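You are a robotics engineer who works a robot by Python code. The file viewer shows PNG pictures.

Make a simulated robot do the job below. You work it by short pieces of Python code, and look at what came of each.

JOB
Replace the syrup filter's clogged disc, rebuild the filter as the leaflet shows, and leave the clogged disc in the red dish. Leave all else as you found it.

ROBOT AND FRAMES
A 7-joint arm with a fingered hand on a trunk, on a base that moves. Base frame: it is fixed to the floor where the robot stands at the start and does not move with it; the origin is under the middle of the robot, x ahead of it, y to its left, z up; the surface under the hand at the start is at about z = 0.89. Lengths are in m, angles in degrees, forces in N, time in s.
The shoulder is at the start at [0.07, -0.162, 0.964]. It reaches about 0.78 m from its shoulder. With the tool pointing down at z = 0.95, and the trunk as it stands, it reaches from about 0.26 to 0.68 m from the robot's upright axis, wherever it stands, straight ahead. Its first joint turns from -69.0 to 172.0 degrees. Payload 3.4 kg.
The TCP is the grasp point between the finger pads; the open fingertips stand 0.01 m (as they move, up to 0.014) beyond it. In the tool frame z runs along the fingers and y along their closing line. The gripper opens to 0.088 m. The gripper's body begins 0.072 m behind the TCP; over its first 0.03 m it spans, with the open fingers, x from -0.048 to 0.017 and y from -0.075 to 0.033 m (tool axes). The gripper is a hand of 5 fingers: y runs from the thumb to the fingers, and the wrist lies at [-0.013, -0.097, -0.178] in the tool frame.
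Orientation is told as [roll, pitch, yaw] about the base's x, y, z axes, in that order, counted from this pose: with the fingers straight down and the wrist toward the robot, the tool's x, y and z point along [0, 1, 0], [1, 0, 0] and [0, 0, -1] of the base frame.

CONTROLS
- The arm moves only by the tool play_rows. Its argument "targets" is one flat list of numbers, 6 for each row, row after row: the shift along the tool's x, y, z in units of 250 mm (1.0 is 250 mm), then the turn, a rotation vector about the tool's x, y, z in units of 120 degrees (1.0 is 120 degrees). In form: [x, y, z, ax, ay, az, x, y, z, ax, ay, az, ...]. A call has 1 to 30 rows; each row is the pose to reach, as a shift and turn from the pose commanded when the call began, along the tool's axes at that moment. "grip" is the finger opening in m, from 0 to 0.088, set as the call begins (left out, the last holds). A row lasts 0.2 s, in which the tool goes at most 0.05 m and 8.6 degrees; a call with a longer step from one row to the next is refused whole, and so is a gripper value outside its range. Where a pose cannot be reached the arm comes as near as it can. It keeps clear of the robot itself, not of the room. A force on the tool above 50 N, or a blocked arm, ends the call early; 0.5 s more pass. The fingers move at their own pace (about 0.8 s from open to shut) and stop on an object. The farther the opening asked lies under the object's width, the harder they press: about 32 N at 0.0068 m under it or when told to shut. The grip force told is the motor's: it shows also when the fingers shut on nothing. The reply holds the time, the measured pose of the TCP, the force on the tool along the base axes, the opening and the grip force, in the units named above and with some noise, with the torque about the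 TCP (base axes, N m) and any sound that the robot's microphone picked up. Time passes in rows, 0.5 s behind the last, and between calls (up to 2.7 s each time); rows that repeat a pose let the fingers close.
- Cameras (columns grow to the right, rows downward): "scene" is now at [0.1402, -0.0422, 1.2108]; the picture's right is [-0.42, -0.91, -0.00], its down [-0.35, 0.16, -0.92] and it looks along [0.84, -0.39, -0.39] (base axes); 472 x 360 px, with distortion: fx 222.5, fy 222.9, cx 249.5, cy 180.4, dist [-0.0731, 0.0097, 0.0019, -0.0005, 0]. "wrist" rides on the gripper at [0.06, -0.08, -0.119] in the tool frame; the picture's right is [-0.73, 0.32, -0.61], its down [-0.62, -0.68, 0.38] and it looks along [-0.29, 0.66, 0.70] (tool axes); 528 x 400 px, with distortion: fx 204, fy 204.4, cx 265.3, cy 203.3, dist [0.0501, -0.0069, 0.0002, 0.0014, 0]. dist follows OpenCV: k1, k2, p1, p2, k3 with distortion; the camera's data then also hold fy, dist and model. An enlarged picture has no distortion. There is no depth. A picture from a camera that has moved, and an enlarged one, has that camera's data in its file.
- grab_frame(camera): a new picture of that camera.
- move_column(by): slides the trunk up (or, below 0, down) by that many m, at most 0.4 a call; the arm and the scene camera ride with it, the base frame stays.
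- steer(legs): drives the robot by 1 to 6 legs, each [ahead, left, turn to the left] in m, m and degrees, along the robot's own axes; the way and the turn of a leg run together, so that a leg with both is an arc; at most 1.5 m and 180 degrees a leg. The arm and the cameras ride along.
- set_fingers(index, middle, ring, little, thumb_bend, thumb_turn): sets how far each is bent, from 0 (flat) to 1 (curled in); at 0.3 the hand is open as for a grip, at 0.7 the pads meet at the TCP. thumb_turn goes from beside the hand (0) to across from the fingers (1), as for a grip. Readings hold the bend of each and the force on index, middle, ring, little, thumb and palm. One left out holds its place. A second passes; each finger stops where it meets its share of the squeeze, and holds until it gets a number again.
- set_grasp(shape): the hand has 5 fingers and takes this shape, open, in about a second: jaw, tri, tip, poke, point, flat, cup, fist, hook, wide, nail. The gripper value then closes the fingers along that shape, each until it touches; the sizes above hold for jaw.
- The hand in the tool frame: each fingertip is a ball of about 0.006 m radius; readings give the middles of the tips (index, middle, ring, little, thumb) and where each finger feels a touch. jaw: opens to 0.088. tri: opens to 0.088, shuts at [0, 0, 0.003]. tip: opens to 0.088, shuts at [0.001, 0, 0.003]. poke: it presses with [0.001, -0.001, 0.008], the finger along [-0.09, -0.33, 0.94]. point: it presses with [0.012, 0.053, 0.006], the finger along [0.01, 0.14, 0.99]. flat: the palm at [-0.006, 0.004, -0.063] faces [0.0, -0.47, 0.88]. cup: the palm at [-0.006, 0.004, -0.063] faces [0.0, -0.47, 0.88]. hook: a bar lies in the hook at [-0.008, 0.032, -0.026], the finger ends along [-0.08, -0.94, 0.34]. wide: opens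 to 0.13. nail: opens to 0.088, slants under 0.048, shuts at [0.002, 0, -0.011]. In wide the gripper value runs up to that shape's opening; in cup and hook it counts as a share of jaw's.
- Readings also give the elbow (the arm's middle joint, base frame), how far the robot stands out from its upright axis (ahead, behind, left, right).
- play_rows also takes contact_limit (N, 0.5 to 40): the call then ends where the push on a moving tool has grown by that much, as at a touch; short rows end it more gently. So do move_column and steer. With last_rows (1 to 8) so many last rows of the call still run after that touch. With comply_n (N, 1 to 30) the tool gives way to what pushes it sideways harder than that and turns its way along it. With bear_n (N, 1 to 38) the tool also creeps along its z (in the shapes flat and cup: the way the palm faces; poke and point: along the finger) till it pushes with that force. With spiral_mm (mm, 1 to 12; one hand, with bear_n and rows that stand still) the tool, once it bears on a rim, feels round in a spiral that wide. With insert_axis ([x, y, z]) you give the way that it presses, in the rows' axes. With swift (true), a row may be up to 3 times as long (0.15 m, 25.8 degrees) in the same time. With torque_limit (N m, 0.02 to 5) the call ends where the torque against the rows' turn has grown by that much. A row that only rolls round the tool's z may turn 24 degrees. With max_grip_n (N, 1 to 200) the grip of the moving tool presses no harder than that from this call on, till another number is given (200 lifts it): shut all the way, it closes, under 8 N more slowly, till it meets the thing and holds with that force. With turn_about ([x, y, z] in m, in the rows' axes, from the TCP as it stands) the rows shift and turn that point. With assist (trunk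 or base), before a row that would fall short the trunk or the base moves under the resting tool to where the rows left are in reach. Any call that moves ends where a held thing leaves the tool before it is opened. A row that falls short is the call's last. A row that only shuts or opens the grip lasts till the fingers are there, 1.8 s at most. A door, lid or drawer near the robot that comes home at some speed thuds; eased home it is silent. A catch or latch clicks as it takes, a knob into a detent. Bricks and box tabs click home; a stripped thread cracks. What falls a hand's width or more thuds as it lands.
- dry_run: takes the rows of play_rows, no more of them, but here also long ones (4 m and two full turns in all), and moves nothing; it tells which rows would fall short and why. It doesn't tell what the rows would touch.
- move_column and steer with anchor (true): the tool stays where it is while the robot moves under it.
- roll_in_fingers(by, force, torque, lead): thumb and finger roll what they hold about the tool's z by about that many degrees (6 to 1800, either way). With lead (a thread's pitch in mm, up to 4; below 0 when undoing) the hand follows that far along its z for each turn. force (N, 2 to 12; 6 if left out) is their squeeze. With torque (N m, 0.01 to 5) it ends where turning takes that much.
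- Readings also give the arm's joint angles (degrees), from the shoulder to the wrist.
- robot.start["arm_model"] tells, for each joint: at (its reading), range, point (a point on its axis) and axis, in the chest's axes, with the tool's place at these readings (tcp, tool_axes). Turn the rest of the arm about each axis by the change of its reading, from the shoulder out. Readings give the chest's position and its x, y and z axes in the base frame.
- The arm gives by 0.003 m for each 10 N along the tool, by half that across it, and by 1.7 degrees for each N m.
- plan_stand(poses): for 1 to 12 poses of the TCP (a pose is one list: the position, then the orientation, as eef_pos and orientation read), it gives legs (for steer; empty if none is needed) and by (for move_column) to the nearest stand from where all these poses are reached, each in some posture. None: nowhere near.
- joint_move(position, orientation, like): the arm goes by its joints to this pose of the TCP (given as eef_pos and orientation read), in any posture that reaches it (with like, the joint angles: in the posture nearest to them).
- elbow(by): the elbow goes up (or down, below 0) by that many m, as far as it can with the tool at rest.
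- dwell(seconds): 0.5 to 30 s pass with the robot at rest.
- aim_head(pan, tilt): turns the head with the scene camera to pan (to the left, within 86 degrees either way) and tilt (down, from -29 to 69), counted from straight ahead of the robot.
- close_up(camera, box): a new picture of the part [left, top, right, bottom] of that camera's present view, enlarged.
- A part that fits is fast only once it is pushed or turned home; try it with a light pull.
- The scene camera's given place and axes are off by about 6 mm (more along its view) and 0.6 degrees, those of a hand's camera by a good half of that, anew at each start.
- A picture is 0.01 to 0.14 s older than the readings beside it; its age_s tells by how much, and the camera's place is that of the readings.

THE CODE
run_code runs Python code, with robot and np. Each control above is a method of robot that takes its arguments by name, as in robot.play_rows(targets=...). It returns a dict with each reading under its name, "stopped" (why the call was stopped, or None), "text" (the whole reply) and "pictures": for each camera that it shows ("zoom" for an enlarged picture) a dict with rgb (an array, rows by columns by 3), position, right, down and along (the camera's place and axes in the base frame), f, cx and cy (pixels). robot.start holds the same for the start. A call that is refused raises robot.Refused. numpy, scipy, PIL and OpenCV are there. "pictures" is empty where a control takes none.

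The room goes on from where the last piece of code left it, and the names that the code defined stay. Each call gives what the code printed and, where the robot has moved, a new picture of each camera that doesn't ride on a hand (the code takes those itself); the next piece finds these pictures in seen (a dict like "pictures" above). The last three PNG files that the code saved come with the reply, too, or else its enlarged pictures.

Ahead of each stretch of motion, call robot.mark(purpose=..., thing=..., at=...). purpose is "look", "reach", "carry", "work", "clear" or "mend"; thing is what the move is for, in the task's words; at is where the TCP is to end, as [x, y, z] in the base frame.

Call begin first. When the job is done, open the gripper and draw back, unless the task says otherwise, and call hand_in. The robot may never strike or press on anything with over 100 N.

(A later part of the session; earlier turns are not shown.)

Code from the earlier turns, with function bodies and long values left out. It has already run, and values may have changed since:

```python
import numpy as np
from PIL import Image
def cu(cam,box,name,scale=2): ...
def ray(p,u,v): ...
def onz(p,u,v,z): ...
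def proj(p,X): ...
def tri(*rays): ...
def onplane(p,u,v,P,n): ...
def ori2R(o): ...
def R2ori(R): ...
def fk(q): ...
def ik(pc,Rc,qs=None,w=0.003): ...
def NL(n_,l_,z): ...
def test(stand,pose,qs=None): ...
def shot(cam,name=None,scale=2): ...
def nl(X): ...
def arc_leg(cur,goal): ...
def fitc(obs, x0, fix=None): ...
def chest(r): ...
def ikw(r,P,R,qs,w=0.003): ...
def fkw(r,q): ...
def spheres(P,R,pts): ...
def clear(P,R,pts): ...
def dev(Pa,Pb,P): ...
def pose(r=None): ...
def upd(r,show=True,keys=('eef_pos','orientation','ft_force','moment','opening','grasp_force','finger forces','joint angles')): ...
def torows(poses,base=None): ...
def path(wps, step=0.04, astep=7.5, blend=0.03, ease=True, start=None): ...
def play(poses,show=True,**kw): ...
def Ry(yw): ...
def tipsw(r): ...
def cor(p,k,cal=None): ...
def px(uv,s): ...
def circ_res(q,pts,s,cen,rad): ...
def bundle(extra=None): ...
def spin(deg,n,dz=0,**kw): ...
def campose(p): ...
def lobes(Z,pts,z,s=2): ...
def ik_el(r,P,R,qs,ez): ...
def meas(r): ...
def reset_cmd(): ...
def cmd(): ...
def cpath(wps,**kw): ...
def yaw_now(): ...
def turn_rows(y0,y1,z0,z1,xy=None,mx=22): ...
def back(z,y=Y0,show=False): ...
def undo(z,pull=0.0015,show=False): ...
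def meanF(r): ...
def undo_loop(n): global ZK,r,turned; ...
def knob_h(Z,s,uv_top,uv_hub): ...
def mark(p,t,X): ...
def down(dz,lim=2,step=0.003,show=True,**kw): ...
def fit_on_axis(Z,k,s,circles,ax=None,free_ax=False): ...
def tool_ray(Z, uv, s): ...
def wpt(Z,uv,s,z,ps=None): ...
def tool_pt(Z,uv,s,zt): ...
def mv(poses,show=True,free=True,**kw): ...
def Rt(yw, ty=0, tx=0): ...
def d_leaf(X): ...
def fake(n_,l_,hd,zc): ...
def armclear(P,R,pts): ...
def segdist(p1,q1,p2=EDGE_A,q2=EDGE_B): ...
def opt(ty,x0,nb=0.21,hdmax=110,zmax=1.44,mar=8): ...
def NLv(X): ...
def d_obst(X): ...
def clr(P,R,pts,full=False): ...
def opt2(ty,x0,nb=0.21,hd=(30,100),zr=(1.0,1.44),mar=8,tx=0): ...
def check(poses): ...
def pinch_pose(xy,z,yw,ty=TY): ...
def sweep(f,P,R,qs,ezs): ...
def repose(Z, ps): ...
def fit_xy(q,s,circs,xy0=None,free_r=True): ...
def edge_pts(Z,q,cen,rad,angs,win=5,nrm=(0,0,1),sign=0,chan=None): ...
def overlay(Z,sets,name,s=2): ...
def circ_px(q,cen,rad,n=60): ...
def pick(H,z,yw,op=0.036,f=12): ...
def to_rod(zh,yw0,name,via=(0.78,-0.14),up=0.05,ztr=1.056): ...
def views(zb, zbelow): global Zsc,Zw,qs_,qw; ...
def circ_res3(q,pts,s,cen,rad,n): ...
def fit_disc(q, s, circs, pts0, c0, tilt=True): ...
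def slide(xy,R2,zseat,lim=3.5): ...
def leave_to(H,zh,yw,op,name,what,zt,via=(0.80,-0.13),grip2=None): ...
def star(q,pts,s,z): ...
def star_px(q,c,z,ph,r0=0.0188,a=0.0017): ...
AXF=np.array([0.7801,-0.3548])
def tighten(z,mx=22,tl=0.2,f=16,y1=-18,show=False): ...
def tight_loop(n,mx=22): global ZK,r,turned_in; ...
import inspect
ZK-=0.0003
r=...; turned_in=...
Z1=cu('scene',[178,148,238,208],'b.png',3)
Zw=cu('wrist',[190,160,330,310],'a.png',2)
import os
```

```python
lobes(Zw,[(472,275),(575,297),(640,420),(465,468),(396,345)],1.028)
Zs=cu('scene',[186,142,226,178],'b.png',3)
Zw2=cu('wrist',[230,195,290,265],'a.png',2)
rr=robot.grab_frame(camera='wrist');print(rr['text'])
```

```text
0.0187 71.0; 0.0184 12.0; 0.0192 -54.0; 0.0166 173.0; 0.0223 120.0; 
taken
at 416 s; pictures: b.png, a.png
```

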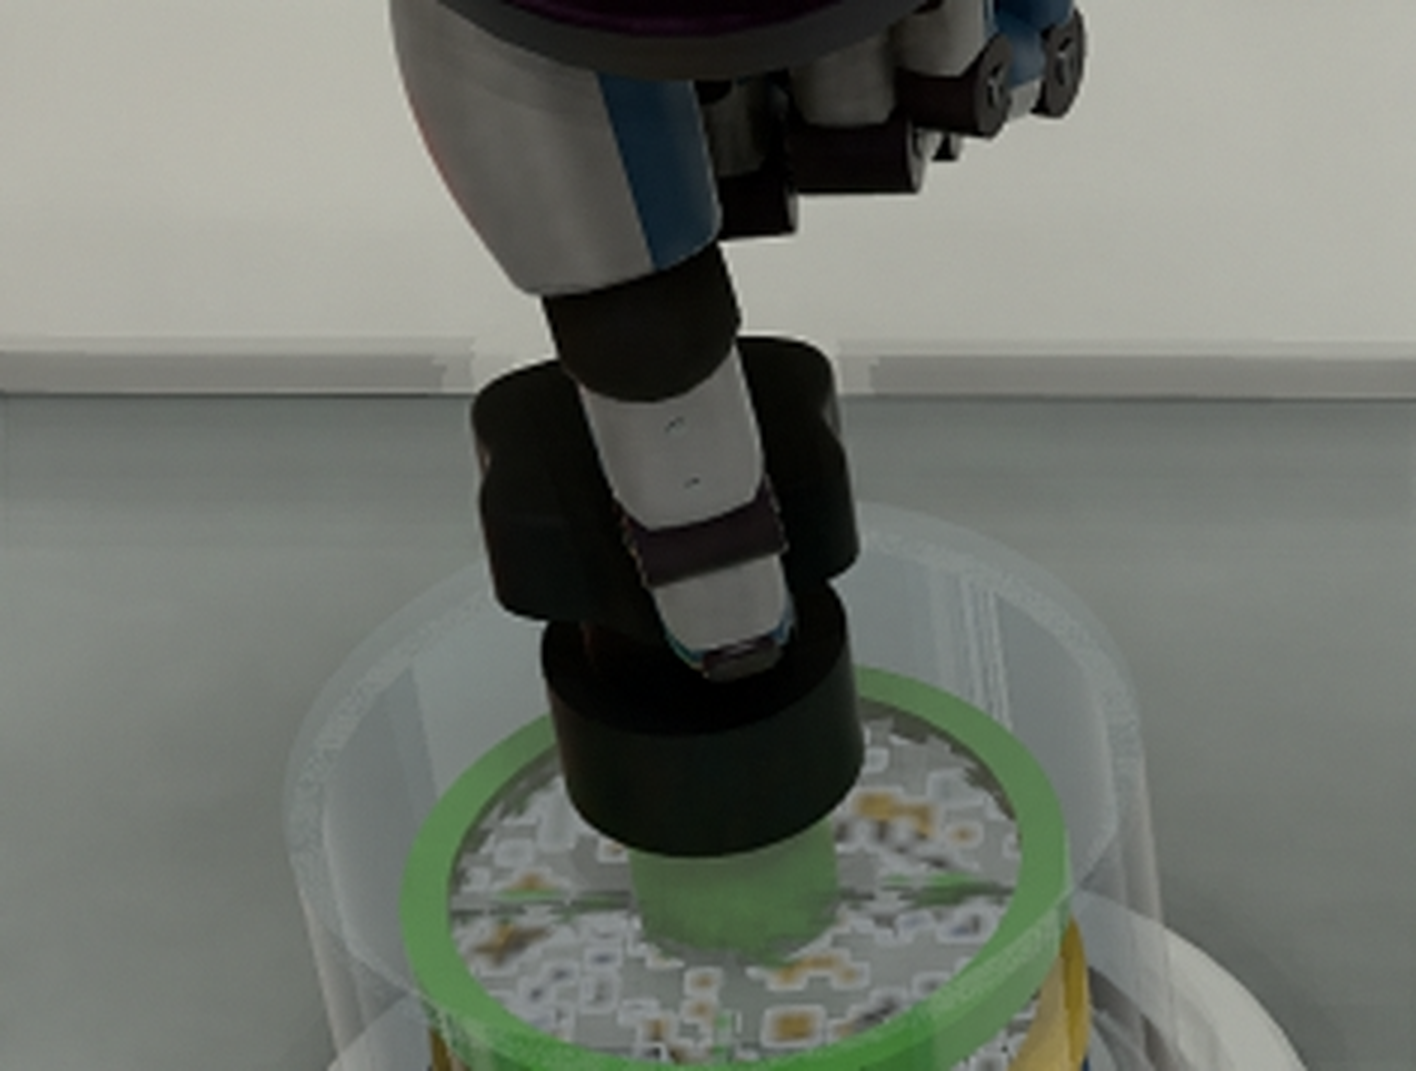

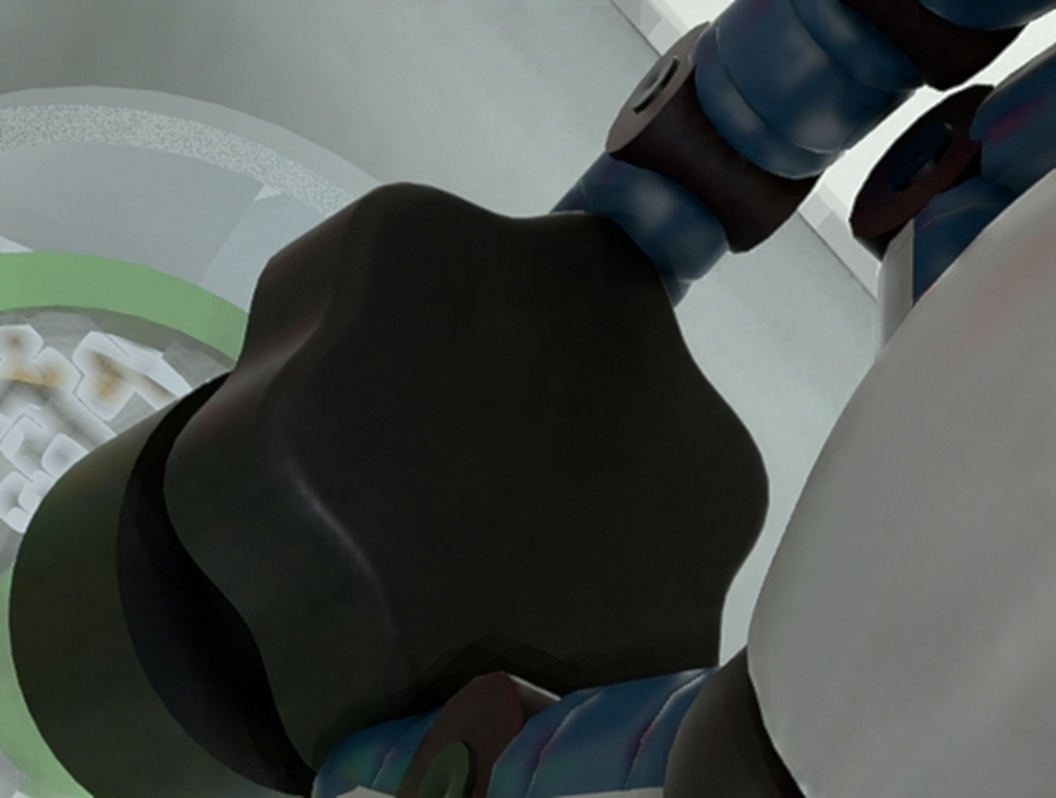

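```python
print(knob_h(Zs,3,(770,338),(700,857)))
q=cor(Zw2,'w')
pts=np.array([onz(q,*px(uv,2),1.028)[:2] for uv in [(405,183),(640,228),(768,490),(282,445)]])
print(pts-AXF)
A=np.c_[2*pts,np.ones(len(pts))];c=np.linalg.lstsq(A,(pts**2).sum(1),rcond=None)[0];print(c[:2]-AXF,np.sqrt(c[2]+c[:2]@c[:2]))
print([round(np.degrees(np.arctan2(*(p_-c[:2])[::-1]))+23) for p_ in pts])
```

```text
0.0387
[[ 0.0125  0.0142]
 [ 0.0189 -0.0046]
 [ 0.0046 -0.0189]
 [-0.0084  0.0179]]
[-0.0004 -0.0001] 0.019580606421173485
[71, 10, -52, 137]
at 416 s; pictures: none, as the robot has not moved
```

```python
mark('work','nut',np.r_[AXF,ZK])
r=back(ZK,44)
print(r['eef_pos'],r['ft_force'],r['moment'],r['stopped'])
if not r['stopped'] and np.linalg.norm(r['ft_force'])<4:
    P,R=cmd()
    ps=[(P,R),(P,R)]+turn_rows(yaw_now(),18,P[2],ZK,mx=3)
    r=mv(ps,grip=0.0,max_grip_n=30,torque_limit=0.35,free=False,show=True)
    print(r['text'])
    Zw2=cu('wrist',[230,195,290,265],'a.png',2)
    Z2=cu('scene',[178,148,238,208],'b.png',3)
```

```text
[0.7791, -0.3564, 1.0245] [-0.9, 0.6, 0.3] [-0.02, -0.02, -0.01] None
t 423.4 stopped: stopped in row 11: the torque grew by the amount asked; the commanded pose is now the measured one NL [ 0.8591 -0.0265  1.0261]
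  eef_pos [0.7804, -0.3601, 1.0261] | orientation [-0.3, 0.2, -0.6] | ft_force [-5.1, -8.8, 1.3] | moment [-0.05, 0.05, 0.24] | opening 0.0246 | grasp_force 30.2 | finger forces [20.9, 0.0, 0.1, 0.1, 29.5, 0.0] | joint angles [106.1, 55.8, -120.4, 85.1, 66.4, -53.0, 63.6]
  >> touch: [[-0.0007, 0.0173, 0.003], -, -, -, [0.0, -0.0182, 0.0016]]
  >> joints allow a turn about the tool's z of: [70.0, -80.0]
  >> stopped in row 11: the torque grew by the amount asked; the commanded pose is now the measured one
time: 423.4
eef_pos: [0.7804, -0.3601, 1.0261]
orientation: [-0.3, 0.2, -0.6]
ft_force: [-5.1, -8.8, 1.3]
moment: [-0.05, 0.05, 0.24]
opening: 0.0246
grasp_force: 30.2
shape: tip
bend: [0.58, 1.0, 1.0, 1.0, 0.6, 1.0]
finger forces: [20.9, 0.0, 0.1, 0.1, 29.5, 0.0]
fingertips: [[0.0002, 0.0206, 0.0031], [-0.007, -0.0019, -0.0496], [-0.021, -0.0041, -0.0547], [-0.0306, -0.005, -0.0586], [-0.0006, -0.0212, 0.0013]]
touch: [[-0.0007, 0.0173, 0.003], -, -, -, [0.0, -0.0182, 0.0016]]
joint angles: [106.1, 55.8, -120.4, 85.1, 66.4, -53.0, 63.6]
elbow: [0.4908, -0.5348, 1.2726]
joints allow a turn about the tool's z of: [70.0, -80.0]
trunk travel left (down, up): [-0.717, 0.223]
robot x, y, heading: [0.0981, -0.2561, 21.8]
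stands out: [0.636, 0.261, 0.261, 0.478]
chest position: [0.1004, -0.2595, 1.2309]
chest axes: [[0.9281, 0.3723, 0.0], [-0.3723, 0.9281, 0.0029], [0.0011, -0.0027, 1.0]]
head pan, tilt: [-44.9, 44.1]
stopped in row 11: the torque grew by the amount asked; the commanded pose is now the measured one
at 426 s; pictures: scene, a.png, b.png
```

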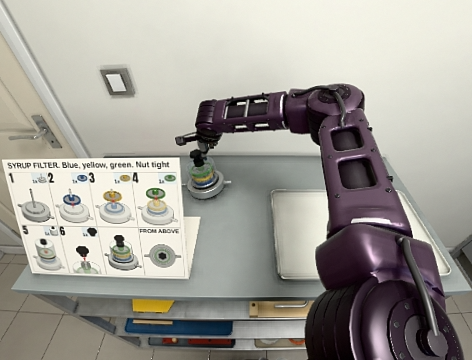

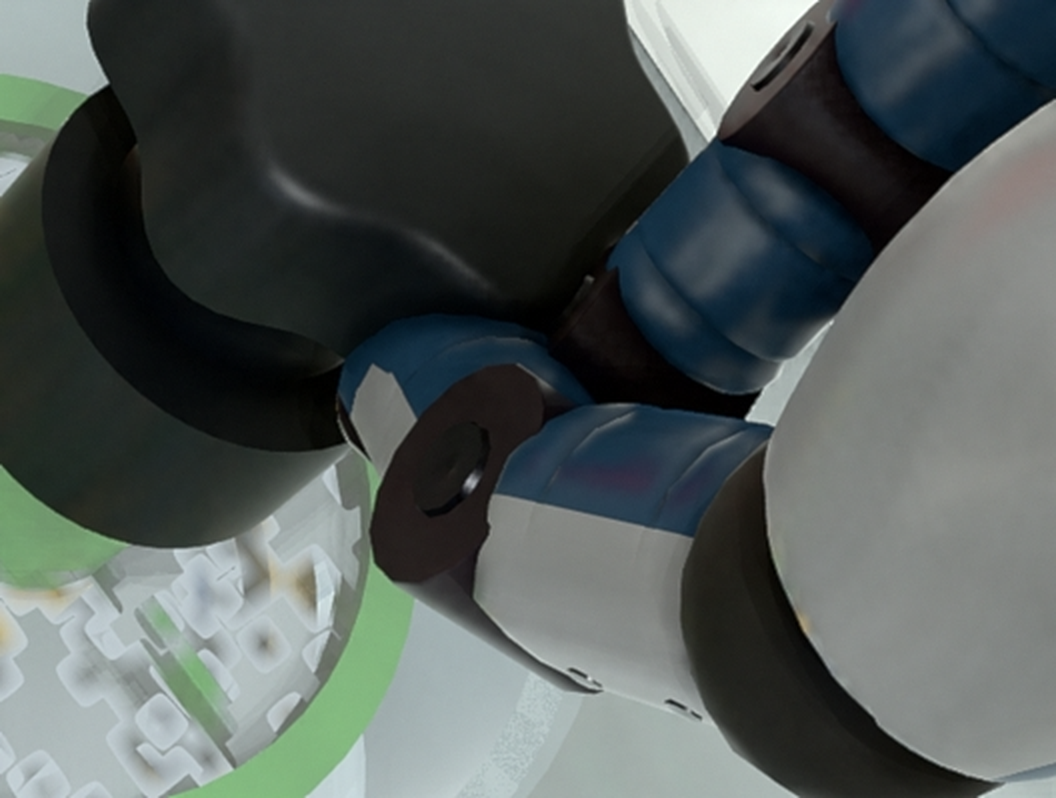

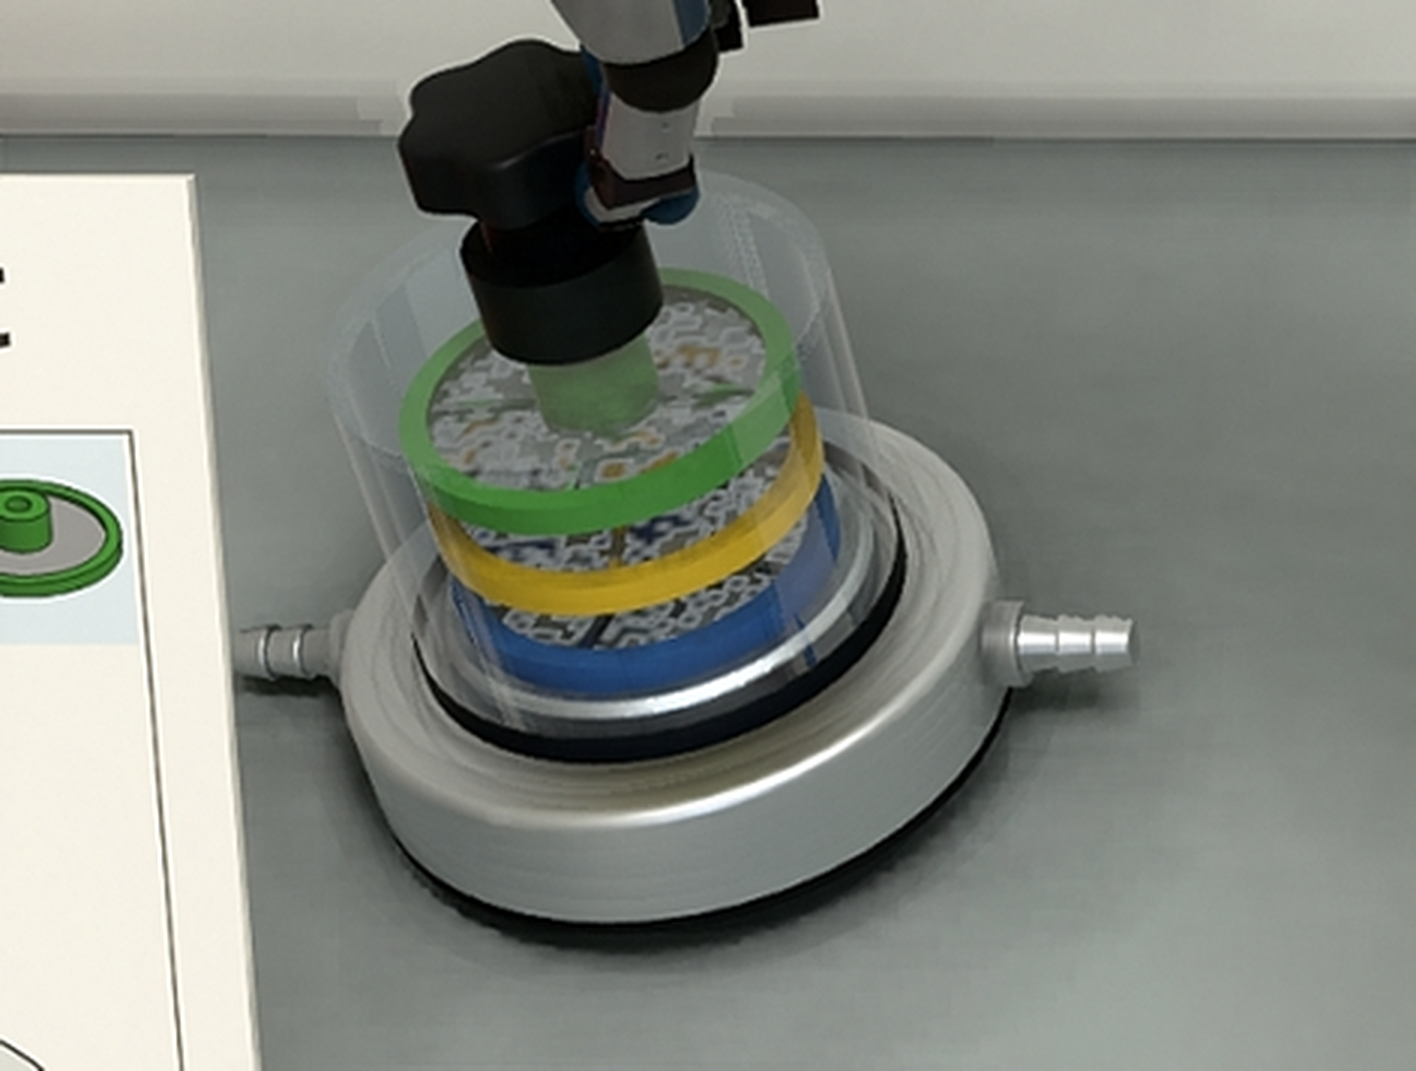

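```python
Zw3=cu('wrist',[150,130,330,330],'a.png',2)
Zs3=cu('scene',[182,142,222,178],'b.png',3)
Wf=shot('wrist','w.png')
```

```text
at 431 s; pictures: a.png, b.png, w.png
```

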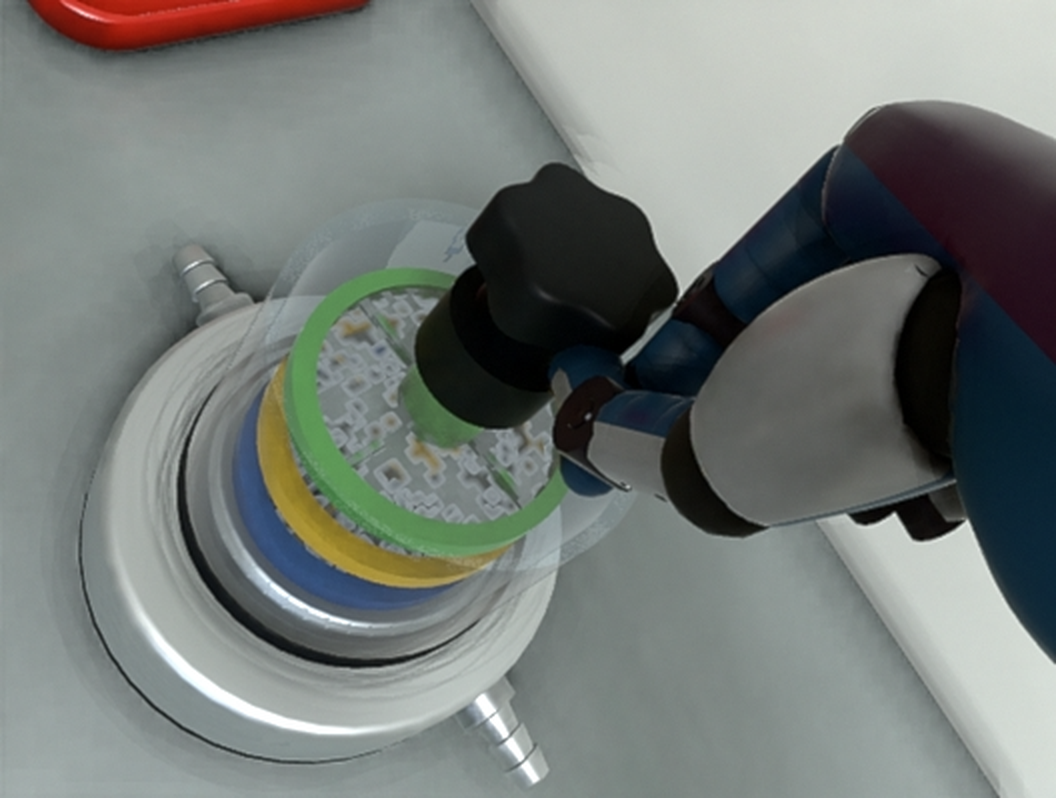

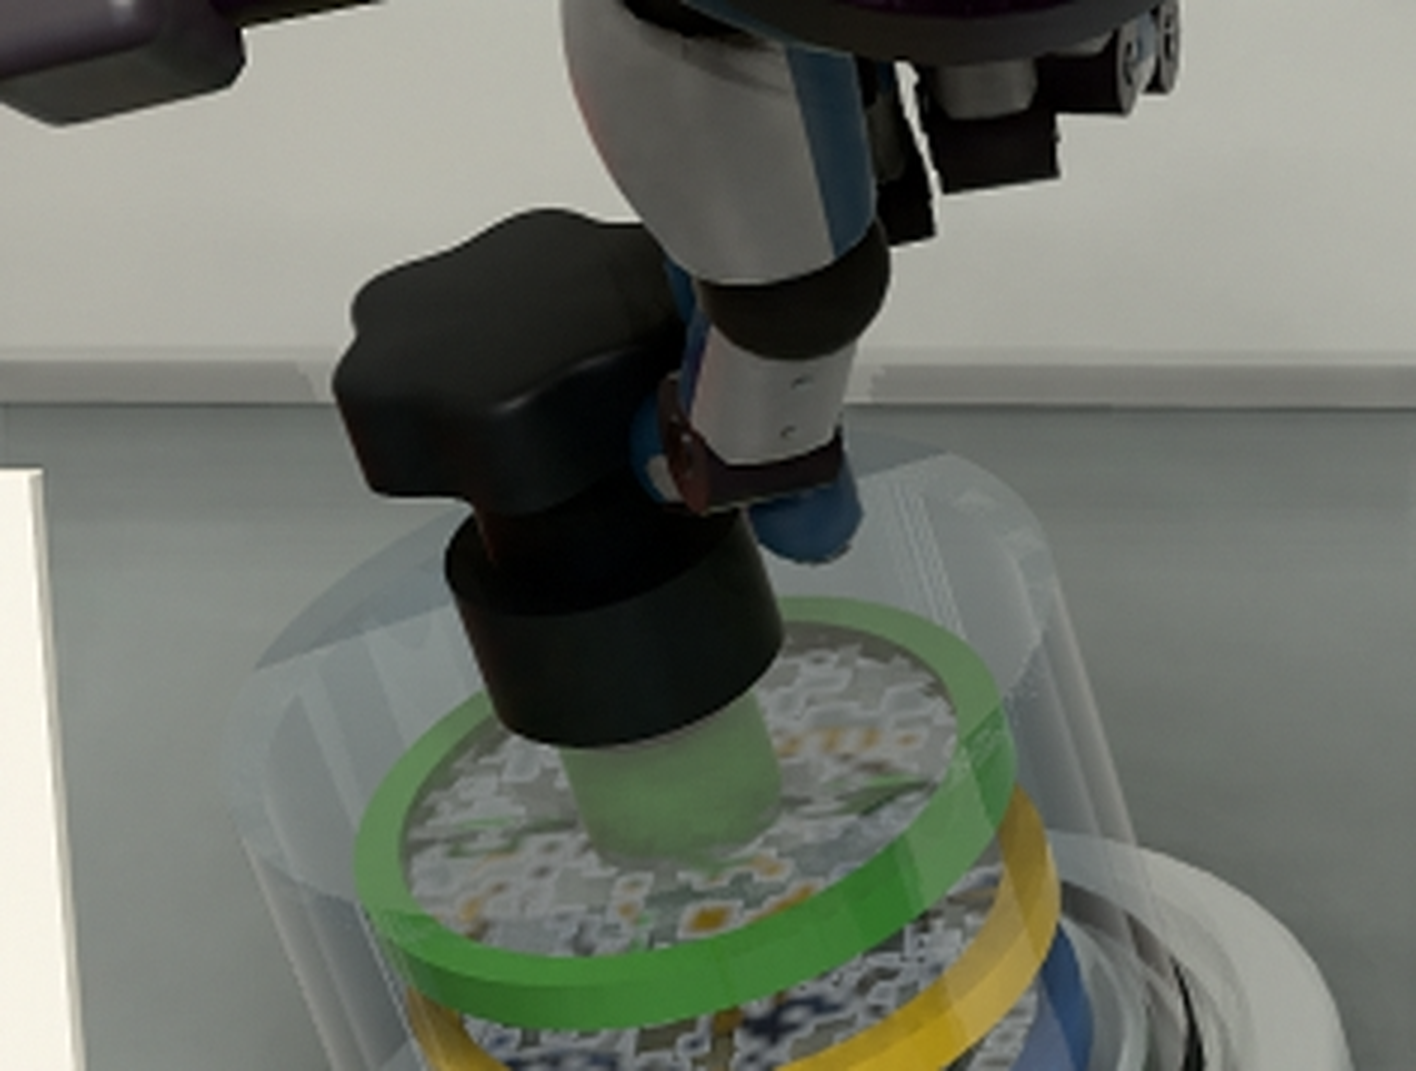

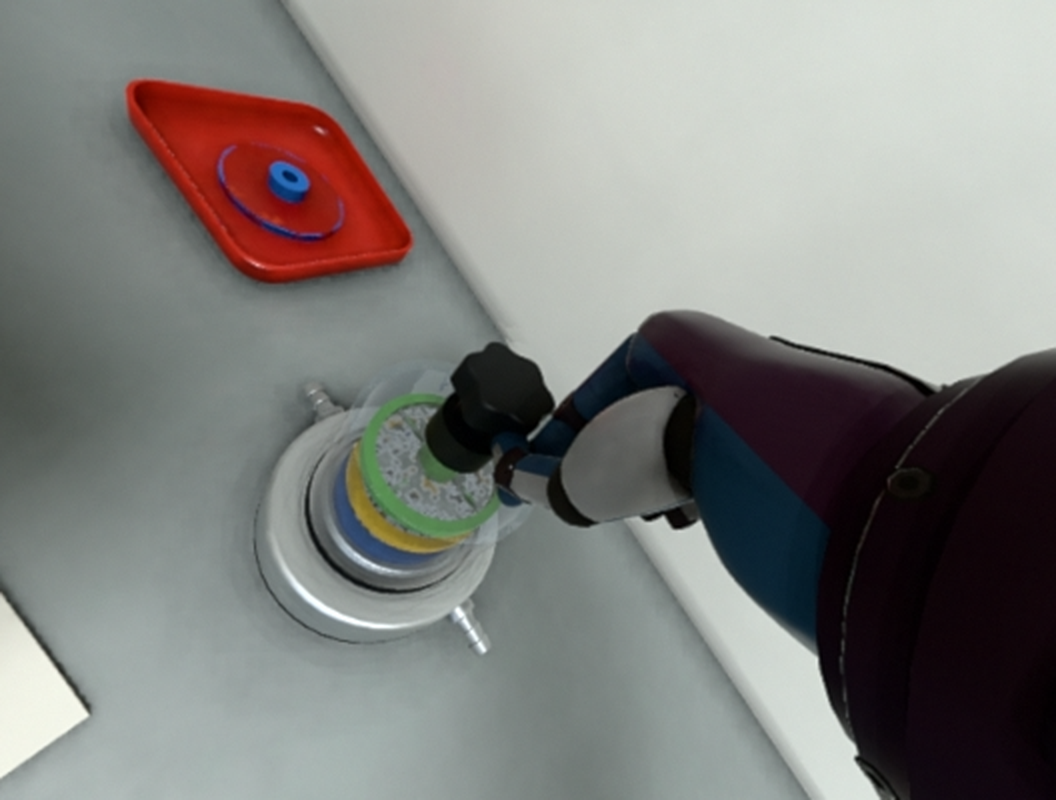

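```python
mark('mend','filter',np.r_[AXF,ZK])
rr=robot.dwell(seconds=0.5);print(rr['text'])
def tri2(a,b):
    A=np.zeros((3,3));B=np.zeros(3)
    for o,d in (a,b):
        d=d/np.linalg.norm(d);M=np.eye(3)-np.outer(d,d);A+=M;B+=M@o
    X=np.linalg.solve(A,B);return X,[np.linalg.norm(np.cross(X-o,d/np.linalg.norm(d))) for o,d in (a,b)]
qw=cor(Zw3,'w');qs=cor(Zs3,'s');qs2=cor(Z2,'s')
X,e=tri2(ray(qw,*px((590,248),2)),ray(qs,*px((530,305),3)));print('knob',X,nl(X),e)
for nm,a,b in (('right barb',(538,778),(1137,643)),):
    X,e=tri2(ray(qw,*px(a,2)),ray(qs2,*px(b,3)));print(nm,X,nl(X),e)
Z3=cu('scene',[178,148,238,208],'b.png',3)
```

```text
time: 431.6
eef_pos: [0.7779, -0.3573, 1.0263]
orientation: [-0.1, 0.0, -0.8]
ft_force: [-6.7, -4.1, 0.3]
mean force: [-6.49, -3.71, 0.71]
moment: [-0.01, -0.03, 0.06]
opening: 0.0121
grasp_force: 30.3
shape: tip
bend: [0.77, 1.0, 1.0, 1.0, 0.76, 1.0]
finger forces: [0.0, 0.0, 0.1, 0.0, 0.1, 0.0]
fingertips: [[0.0044, -0.0106, -0.0039], [-0.007, -0.0019, -0.0496], [-0.021, -0.0041, -0.0547], [-0.031, -0.004, -0.0594], [0.0124, 0.0034, -0.0039]]
joint angles: [106.1, 55.8, -120.4, 85.5, 66.3, -53.2, 64.4]
elbow: [0.4889, -0.5328, 1.2707]
trunk travel left (down, up): [-0.717, 0.223]
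robot x, y, heading: [0.0981, -0.2561, 21.8]
stands out: [0.63, 0.261, 0.261, 0.477]
chest position: [0.0981, -0.2595, 1.2316]
chest axes: [[0.928, 0.3727, 0.0011], [-0.3727, 0.928, 0.0024], [-0.0002, -0.0026, 1.0]]
head pan, tilt: [-44.9, 44.1]
knob [ 0.7969 -0.334   1.0395] [0.864  0.0039 1.0395] [np.float64(0.00036192730979340654), np.float64(0.00036192730979335547)]
right barb [ 0.7425 -0.4274  0.9216] [ 0.8505 -0.1033  0.9216] [np.float64(0.0028038289110074825), np.float64(0.0028038289110075385)]
at 432 s; pictures: scene, b.png
```

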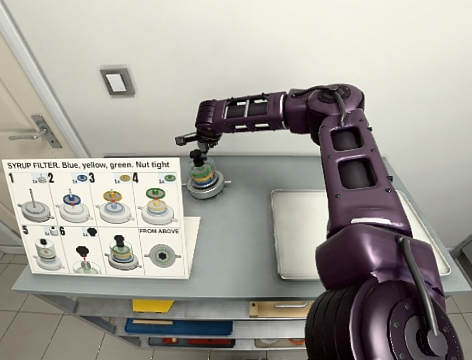

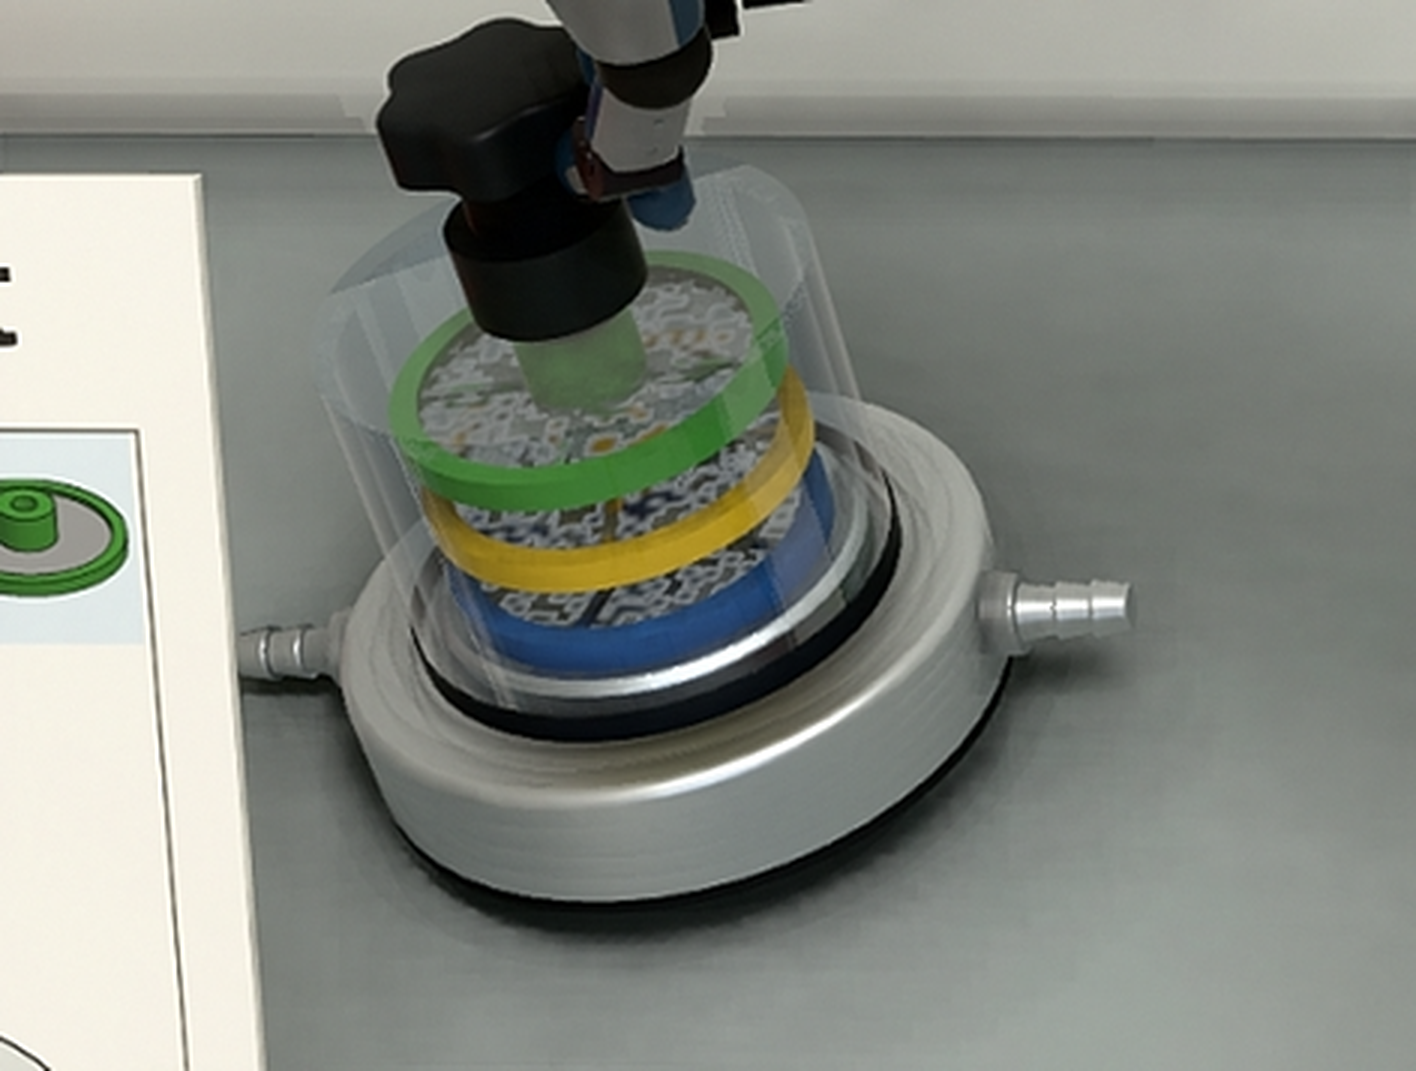

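```python
P,R=cmd()
dv=np.array([-0.66,-0.75,0.0])
E=P+dv*0.036+np.array([0,0,-0.011])
mark('mend','filter',E)
ss=[0.002,0.005,0.009,0.013,0.016,0.019,0.0215,0.024,0.026,0.028,0.030,0.033,0.036]
ps=[(P+dv*s+np.array([0,0,-0.011*min(1,s/0.028)]),R) for s in ss]
r=mv(ps,free=False,show=True)
print(r['text'])
Z3=cu('scene',[178,148,238,208],'b.png',3)
Zw3=cu('wrist',[150,130,330,330],'a.png',2)
```

```text
t 436.0 stopped: None NL [ 0.8449 -0.056   1.0143]
  eef_pos [0.7558, -0.3817, 1.0143] | orientation [-0.1, 0.0, -0.8] | ft_force [0.5, -0.1, 0.7] | moment [0.01, -0.02, 0.02] | opening 0.0122 | grasp_force 30.4 | finger forces [0.0, 0.1, 0.1, 0.0, 0.0, 0.1] | joint angles [106.4, 62.4, -120.7, 92.6, 62.1, -53.6, 66.0]
  >> joints allow a turn about the tool's z of: [80.0, -90.0]
time: 436.0
eef_pos: [0.7558, -0.3817, 1.0143]
orientation: [-0.1, 0.0, -0.8]
ft_force: [0.5, -0.1, 0.7]
moment: [0.01, -0.02, 0.02]
opening: 0.0122
grasp_force: 30.4
shape: tip
bend: [0.77, 1.0, 1.0, 1.0, 0.79, 1.0]
finger forces: [0.0, 0.1, 0.1, 0.0, 0.0, 0.1]
fingertips: [[0.0044, -0.0106, -0.0039], [-0.007, -0.0019, -0.0496], [-0.021, -0.0041, -0.0547], [-0.031, -0.004, -0.0594], [0.0123, 0.0053, -0.005]]
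joint angles: [106.4, 62.4, -120.7, 92.6, 62.1, -53.6, 66.0]
elbow: [0.4732, -0.5615, 1.2621]
joints allow a turn about the tool's z of: [80.0, -90.0]
trunk travel left (down, up): [-0.717, 0.223]
robot x, y, heading: [0.0982, -0.256, 21.8]
stands out: [0.601, 0.261, 0.261, 0.497]
chest position: [0.1001, -0.2589, 1.2297]
chest axes: [[0.9279, 0.3728, -0.0007], [-0.3728, 0.9279, 0.0023], [0.0015, -0.0019, 1.0]]
head pan, tilt: [-44.9, 44.1]
at 439 s; pictures: scene, b.png, a.png
```

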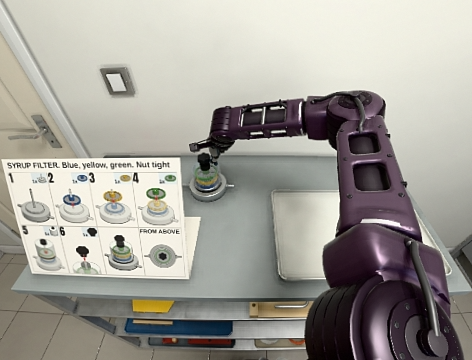

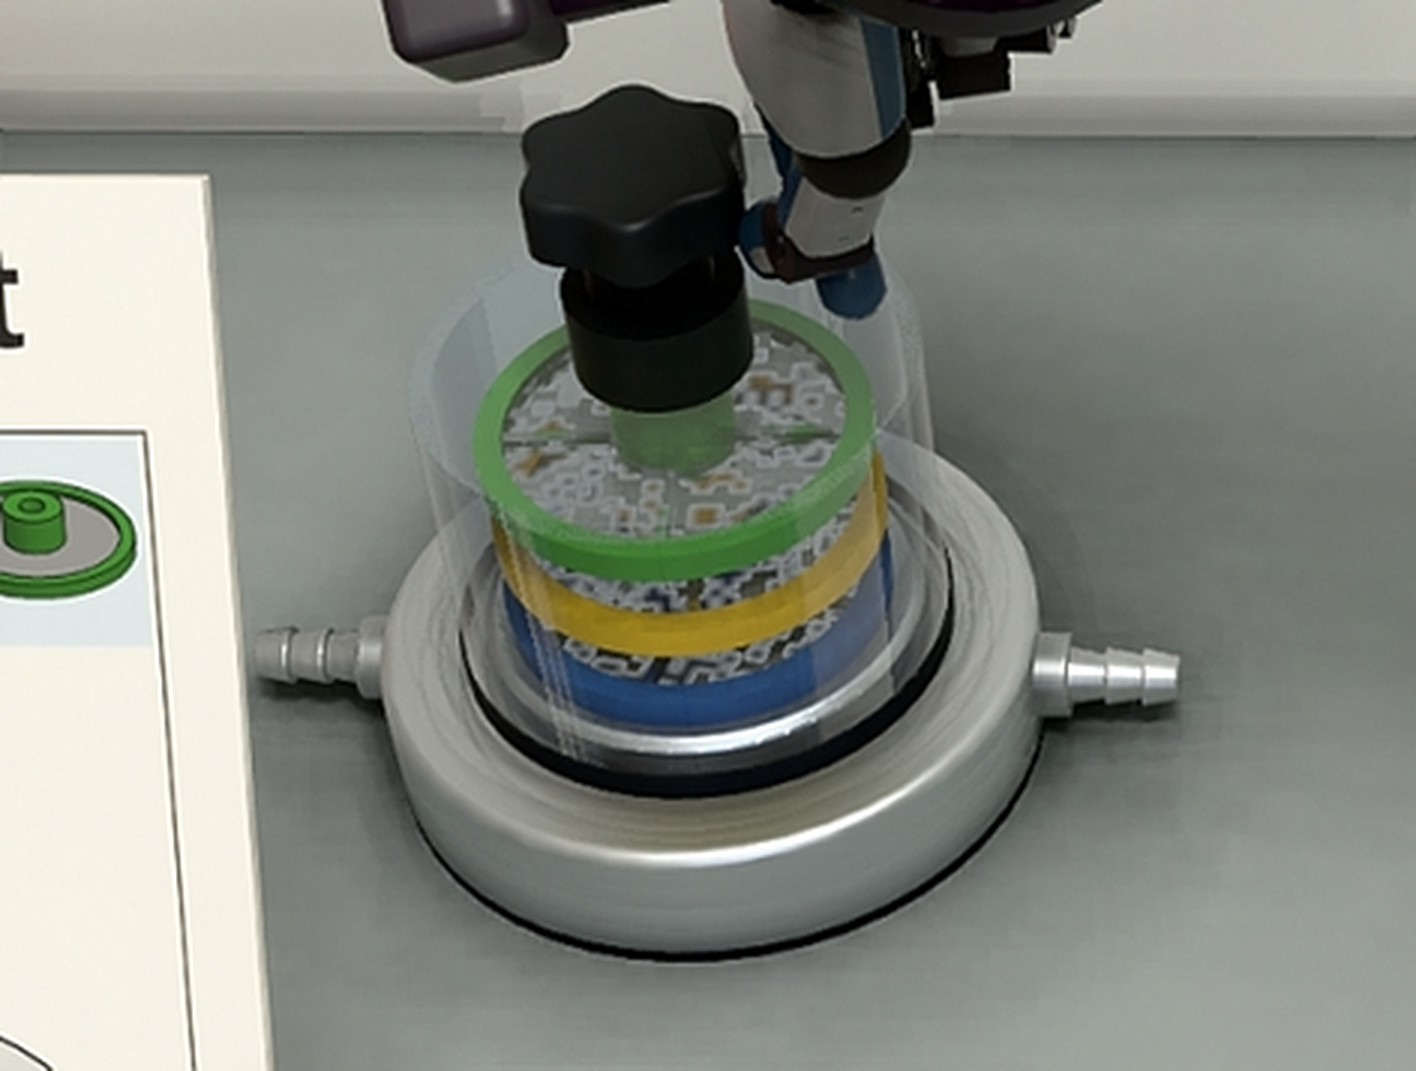

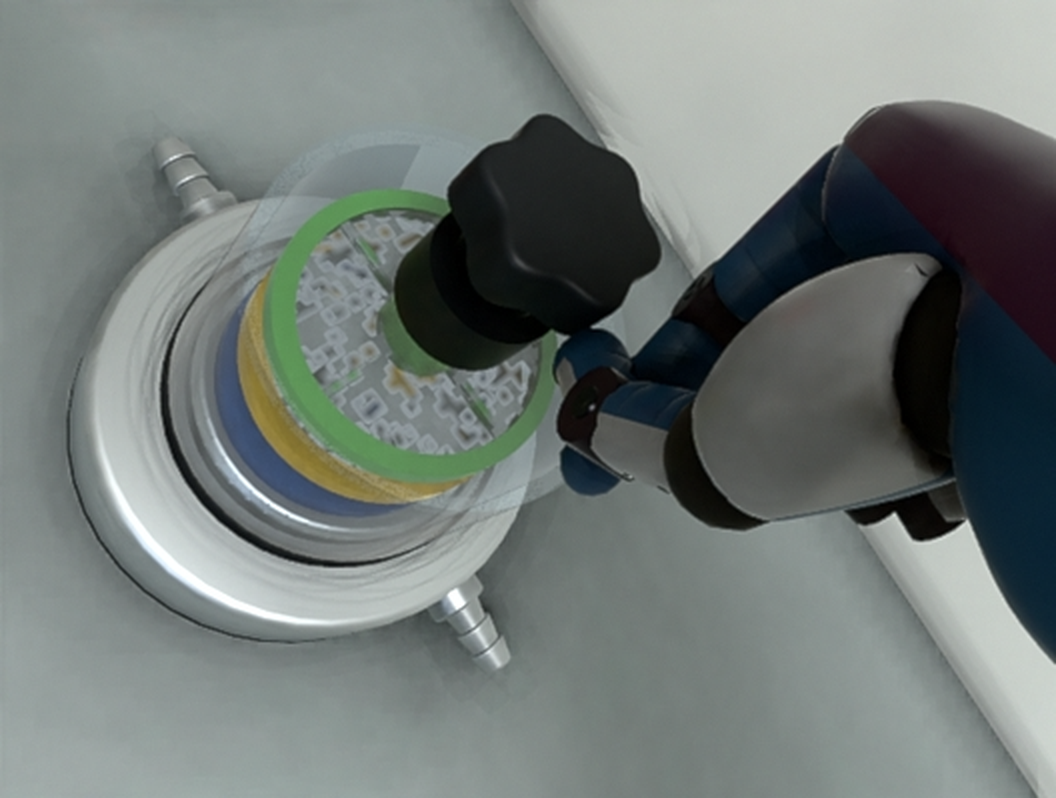

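```python
qw=cor(Zw3,'w');qs=cor(Z3,'s');q1=cor(Z1,'s')
B=[]
for a,b in (((168,147),(256,653)),((495,663),(1177,680))):
    X,e=tri2(ray(qw,*px(a,2)),ray(qs,*px(b,3)));B.append(X);print(nl(X),np.round(e,4))
zb=np.mean([B[0][2],B[1][2]])
def ang(v): return np.degrees(np.arctan2(v[1],v[0]))+23
for nm,q,s,a,b in (('wrist now',qw,2,(168,147),(495,663)),('scene now',qs,3,(256,653),(1177,680)),('scene before',q1,3,(262,662),(1192,663))):
    A_=onz(q,*px(a,s),zb);B_=onz(q,*px(b,s),zb);print(nm,np.round((A_+B_)[:2]/2-AXF,4),round(ang(A_-B_),1),round(np.linalg.norm(A_-B_),4))
def lobefit(q,uvs,s,z=1.028):
    pts=np.array([onz(q,*px(uv,s),z)[:2] for uv in uvs])
    A=np.c_[2*pts,np.ones(len(pts))];c=np.linalg.lstsq(A,(pts**2).sum(1),rcond=None)[0]
    print(np.round(c[:2]-AXF,4),round(np.sqrt(c[2]+c[:2]@c[:2]),4),[round((ang(p_-c[:2])+30)%60-30,1) for p_ in pts])
lobefit(qw,[(543,115),(627,160),(660,258),(600,308),(513,263),(478,172)],2)
Zk=cu('wrist',[215,140,275,210],'a.png',2)
Zks=cu('scene',[194,148,216,168],'b.png',3)
```

```text
[0.8592 0.0706 0.9042] [0.0013 0.0013]
[ 0.8544 -0.1063  0.9043] [0.0002 0.0002]
wrist now [0.0011 0.0031] 88.5 0.1753
scene now [0.0022 0.004 ] 88.4 0.1784
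scene before [0.0013 0.0006] 90.5 0.1791
[0.0016 0.0029] 0.02 [np.float64(11.1), np.float64(11.1), np.float64(6.5), np.float64(3.0), np.float64(9.3), np.float64(19.3)]
at 442 s; pictures: a.png, b.png
```

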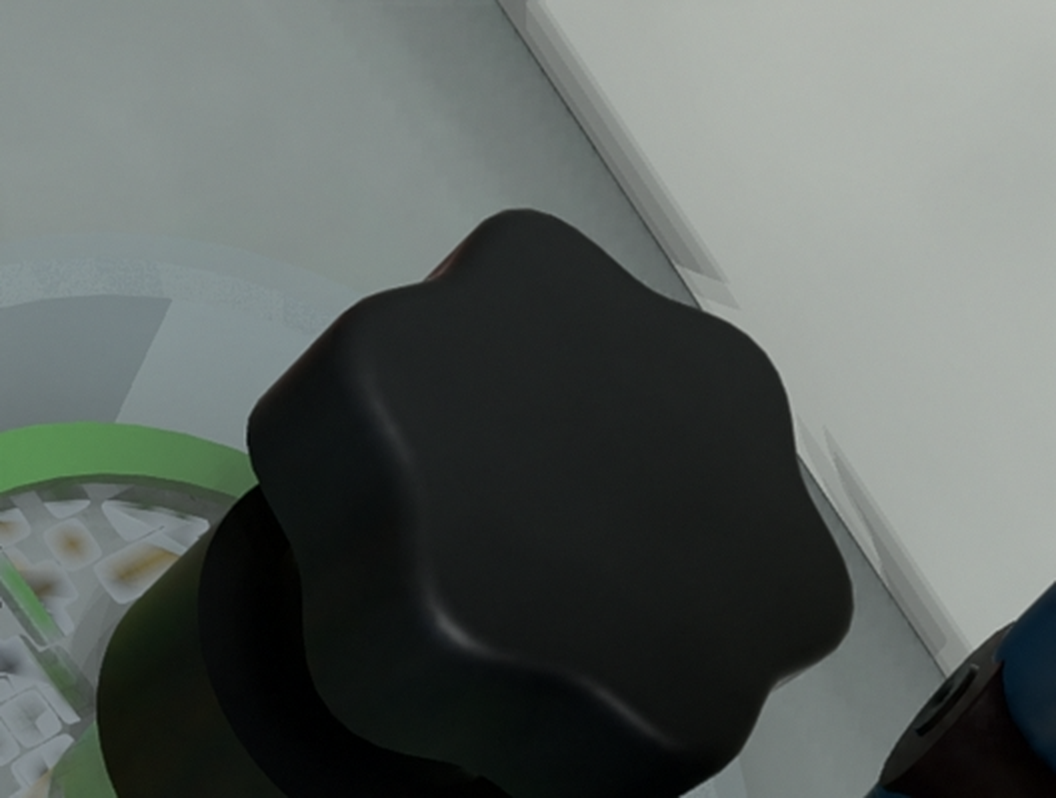

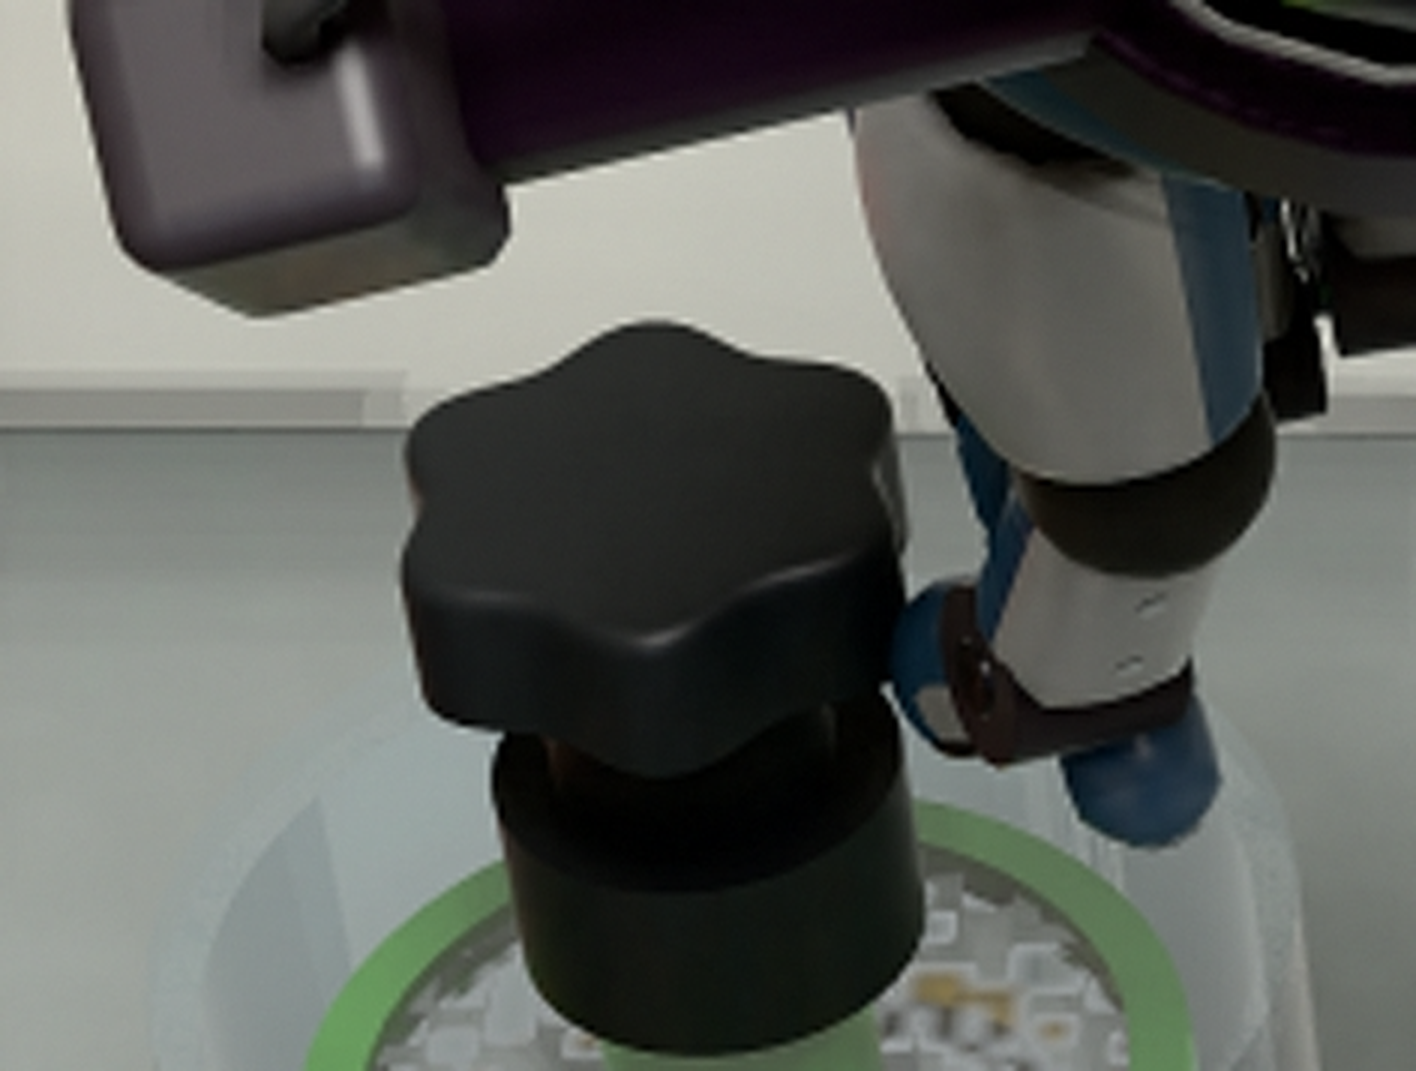

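```python
AXF0=AXF.copy()
AXF=AXF0+np.array([0.0012,0.0030])
print(knob_h(Zks,3,(658,321),(695,1055)))
lobefit(cor(Zks,'s'),[(658,323),(875,385),(872,548),(652,650),(420,590),(415,425)],3)
lobefit(cor(Zk,'w'),[(522,210),(768,352),(852,612),(705,762),(440,635),(345,335)],2)
names=['Zs','Zt','Zs5','Fa','Fb','Fc','Zs6','Zs7','Zs9','Zs10','Za','Zb','Zc','Z5','Z6','Z7']
ims=[]
from PIL import ImageDraw
for n in names:
    im=Image.fromarray(globals()[n]['rgb']).resize((354,270));ImageDraw.Draw(im).text((4,4),n+' f=%d'%globals()[n]['f'],fill=(255,0,0));ims.append(np.array(im))
Image.fromarray(np.vstack([np.hstack(ims[i:i+4]) for i in range(0,16,4)])).save('c.png')
```

```text
0.044
[0.0006 0.0007] 0.0202 [np.float64(6.2), np.float64(8.4), np.float64(7.1), np.float64(10.2), np.float64(11.7), np.float64(9.7)]
[ 0.0005 -0.0004] 0.0201 [np.float64(10.6), np.float64(8.2), np.float64(7.8), np.float64(8.0), np.float64(10.0), np.float64(10.5)]
at 442 s; pictures: c.png
```

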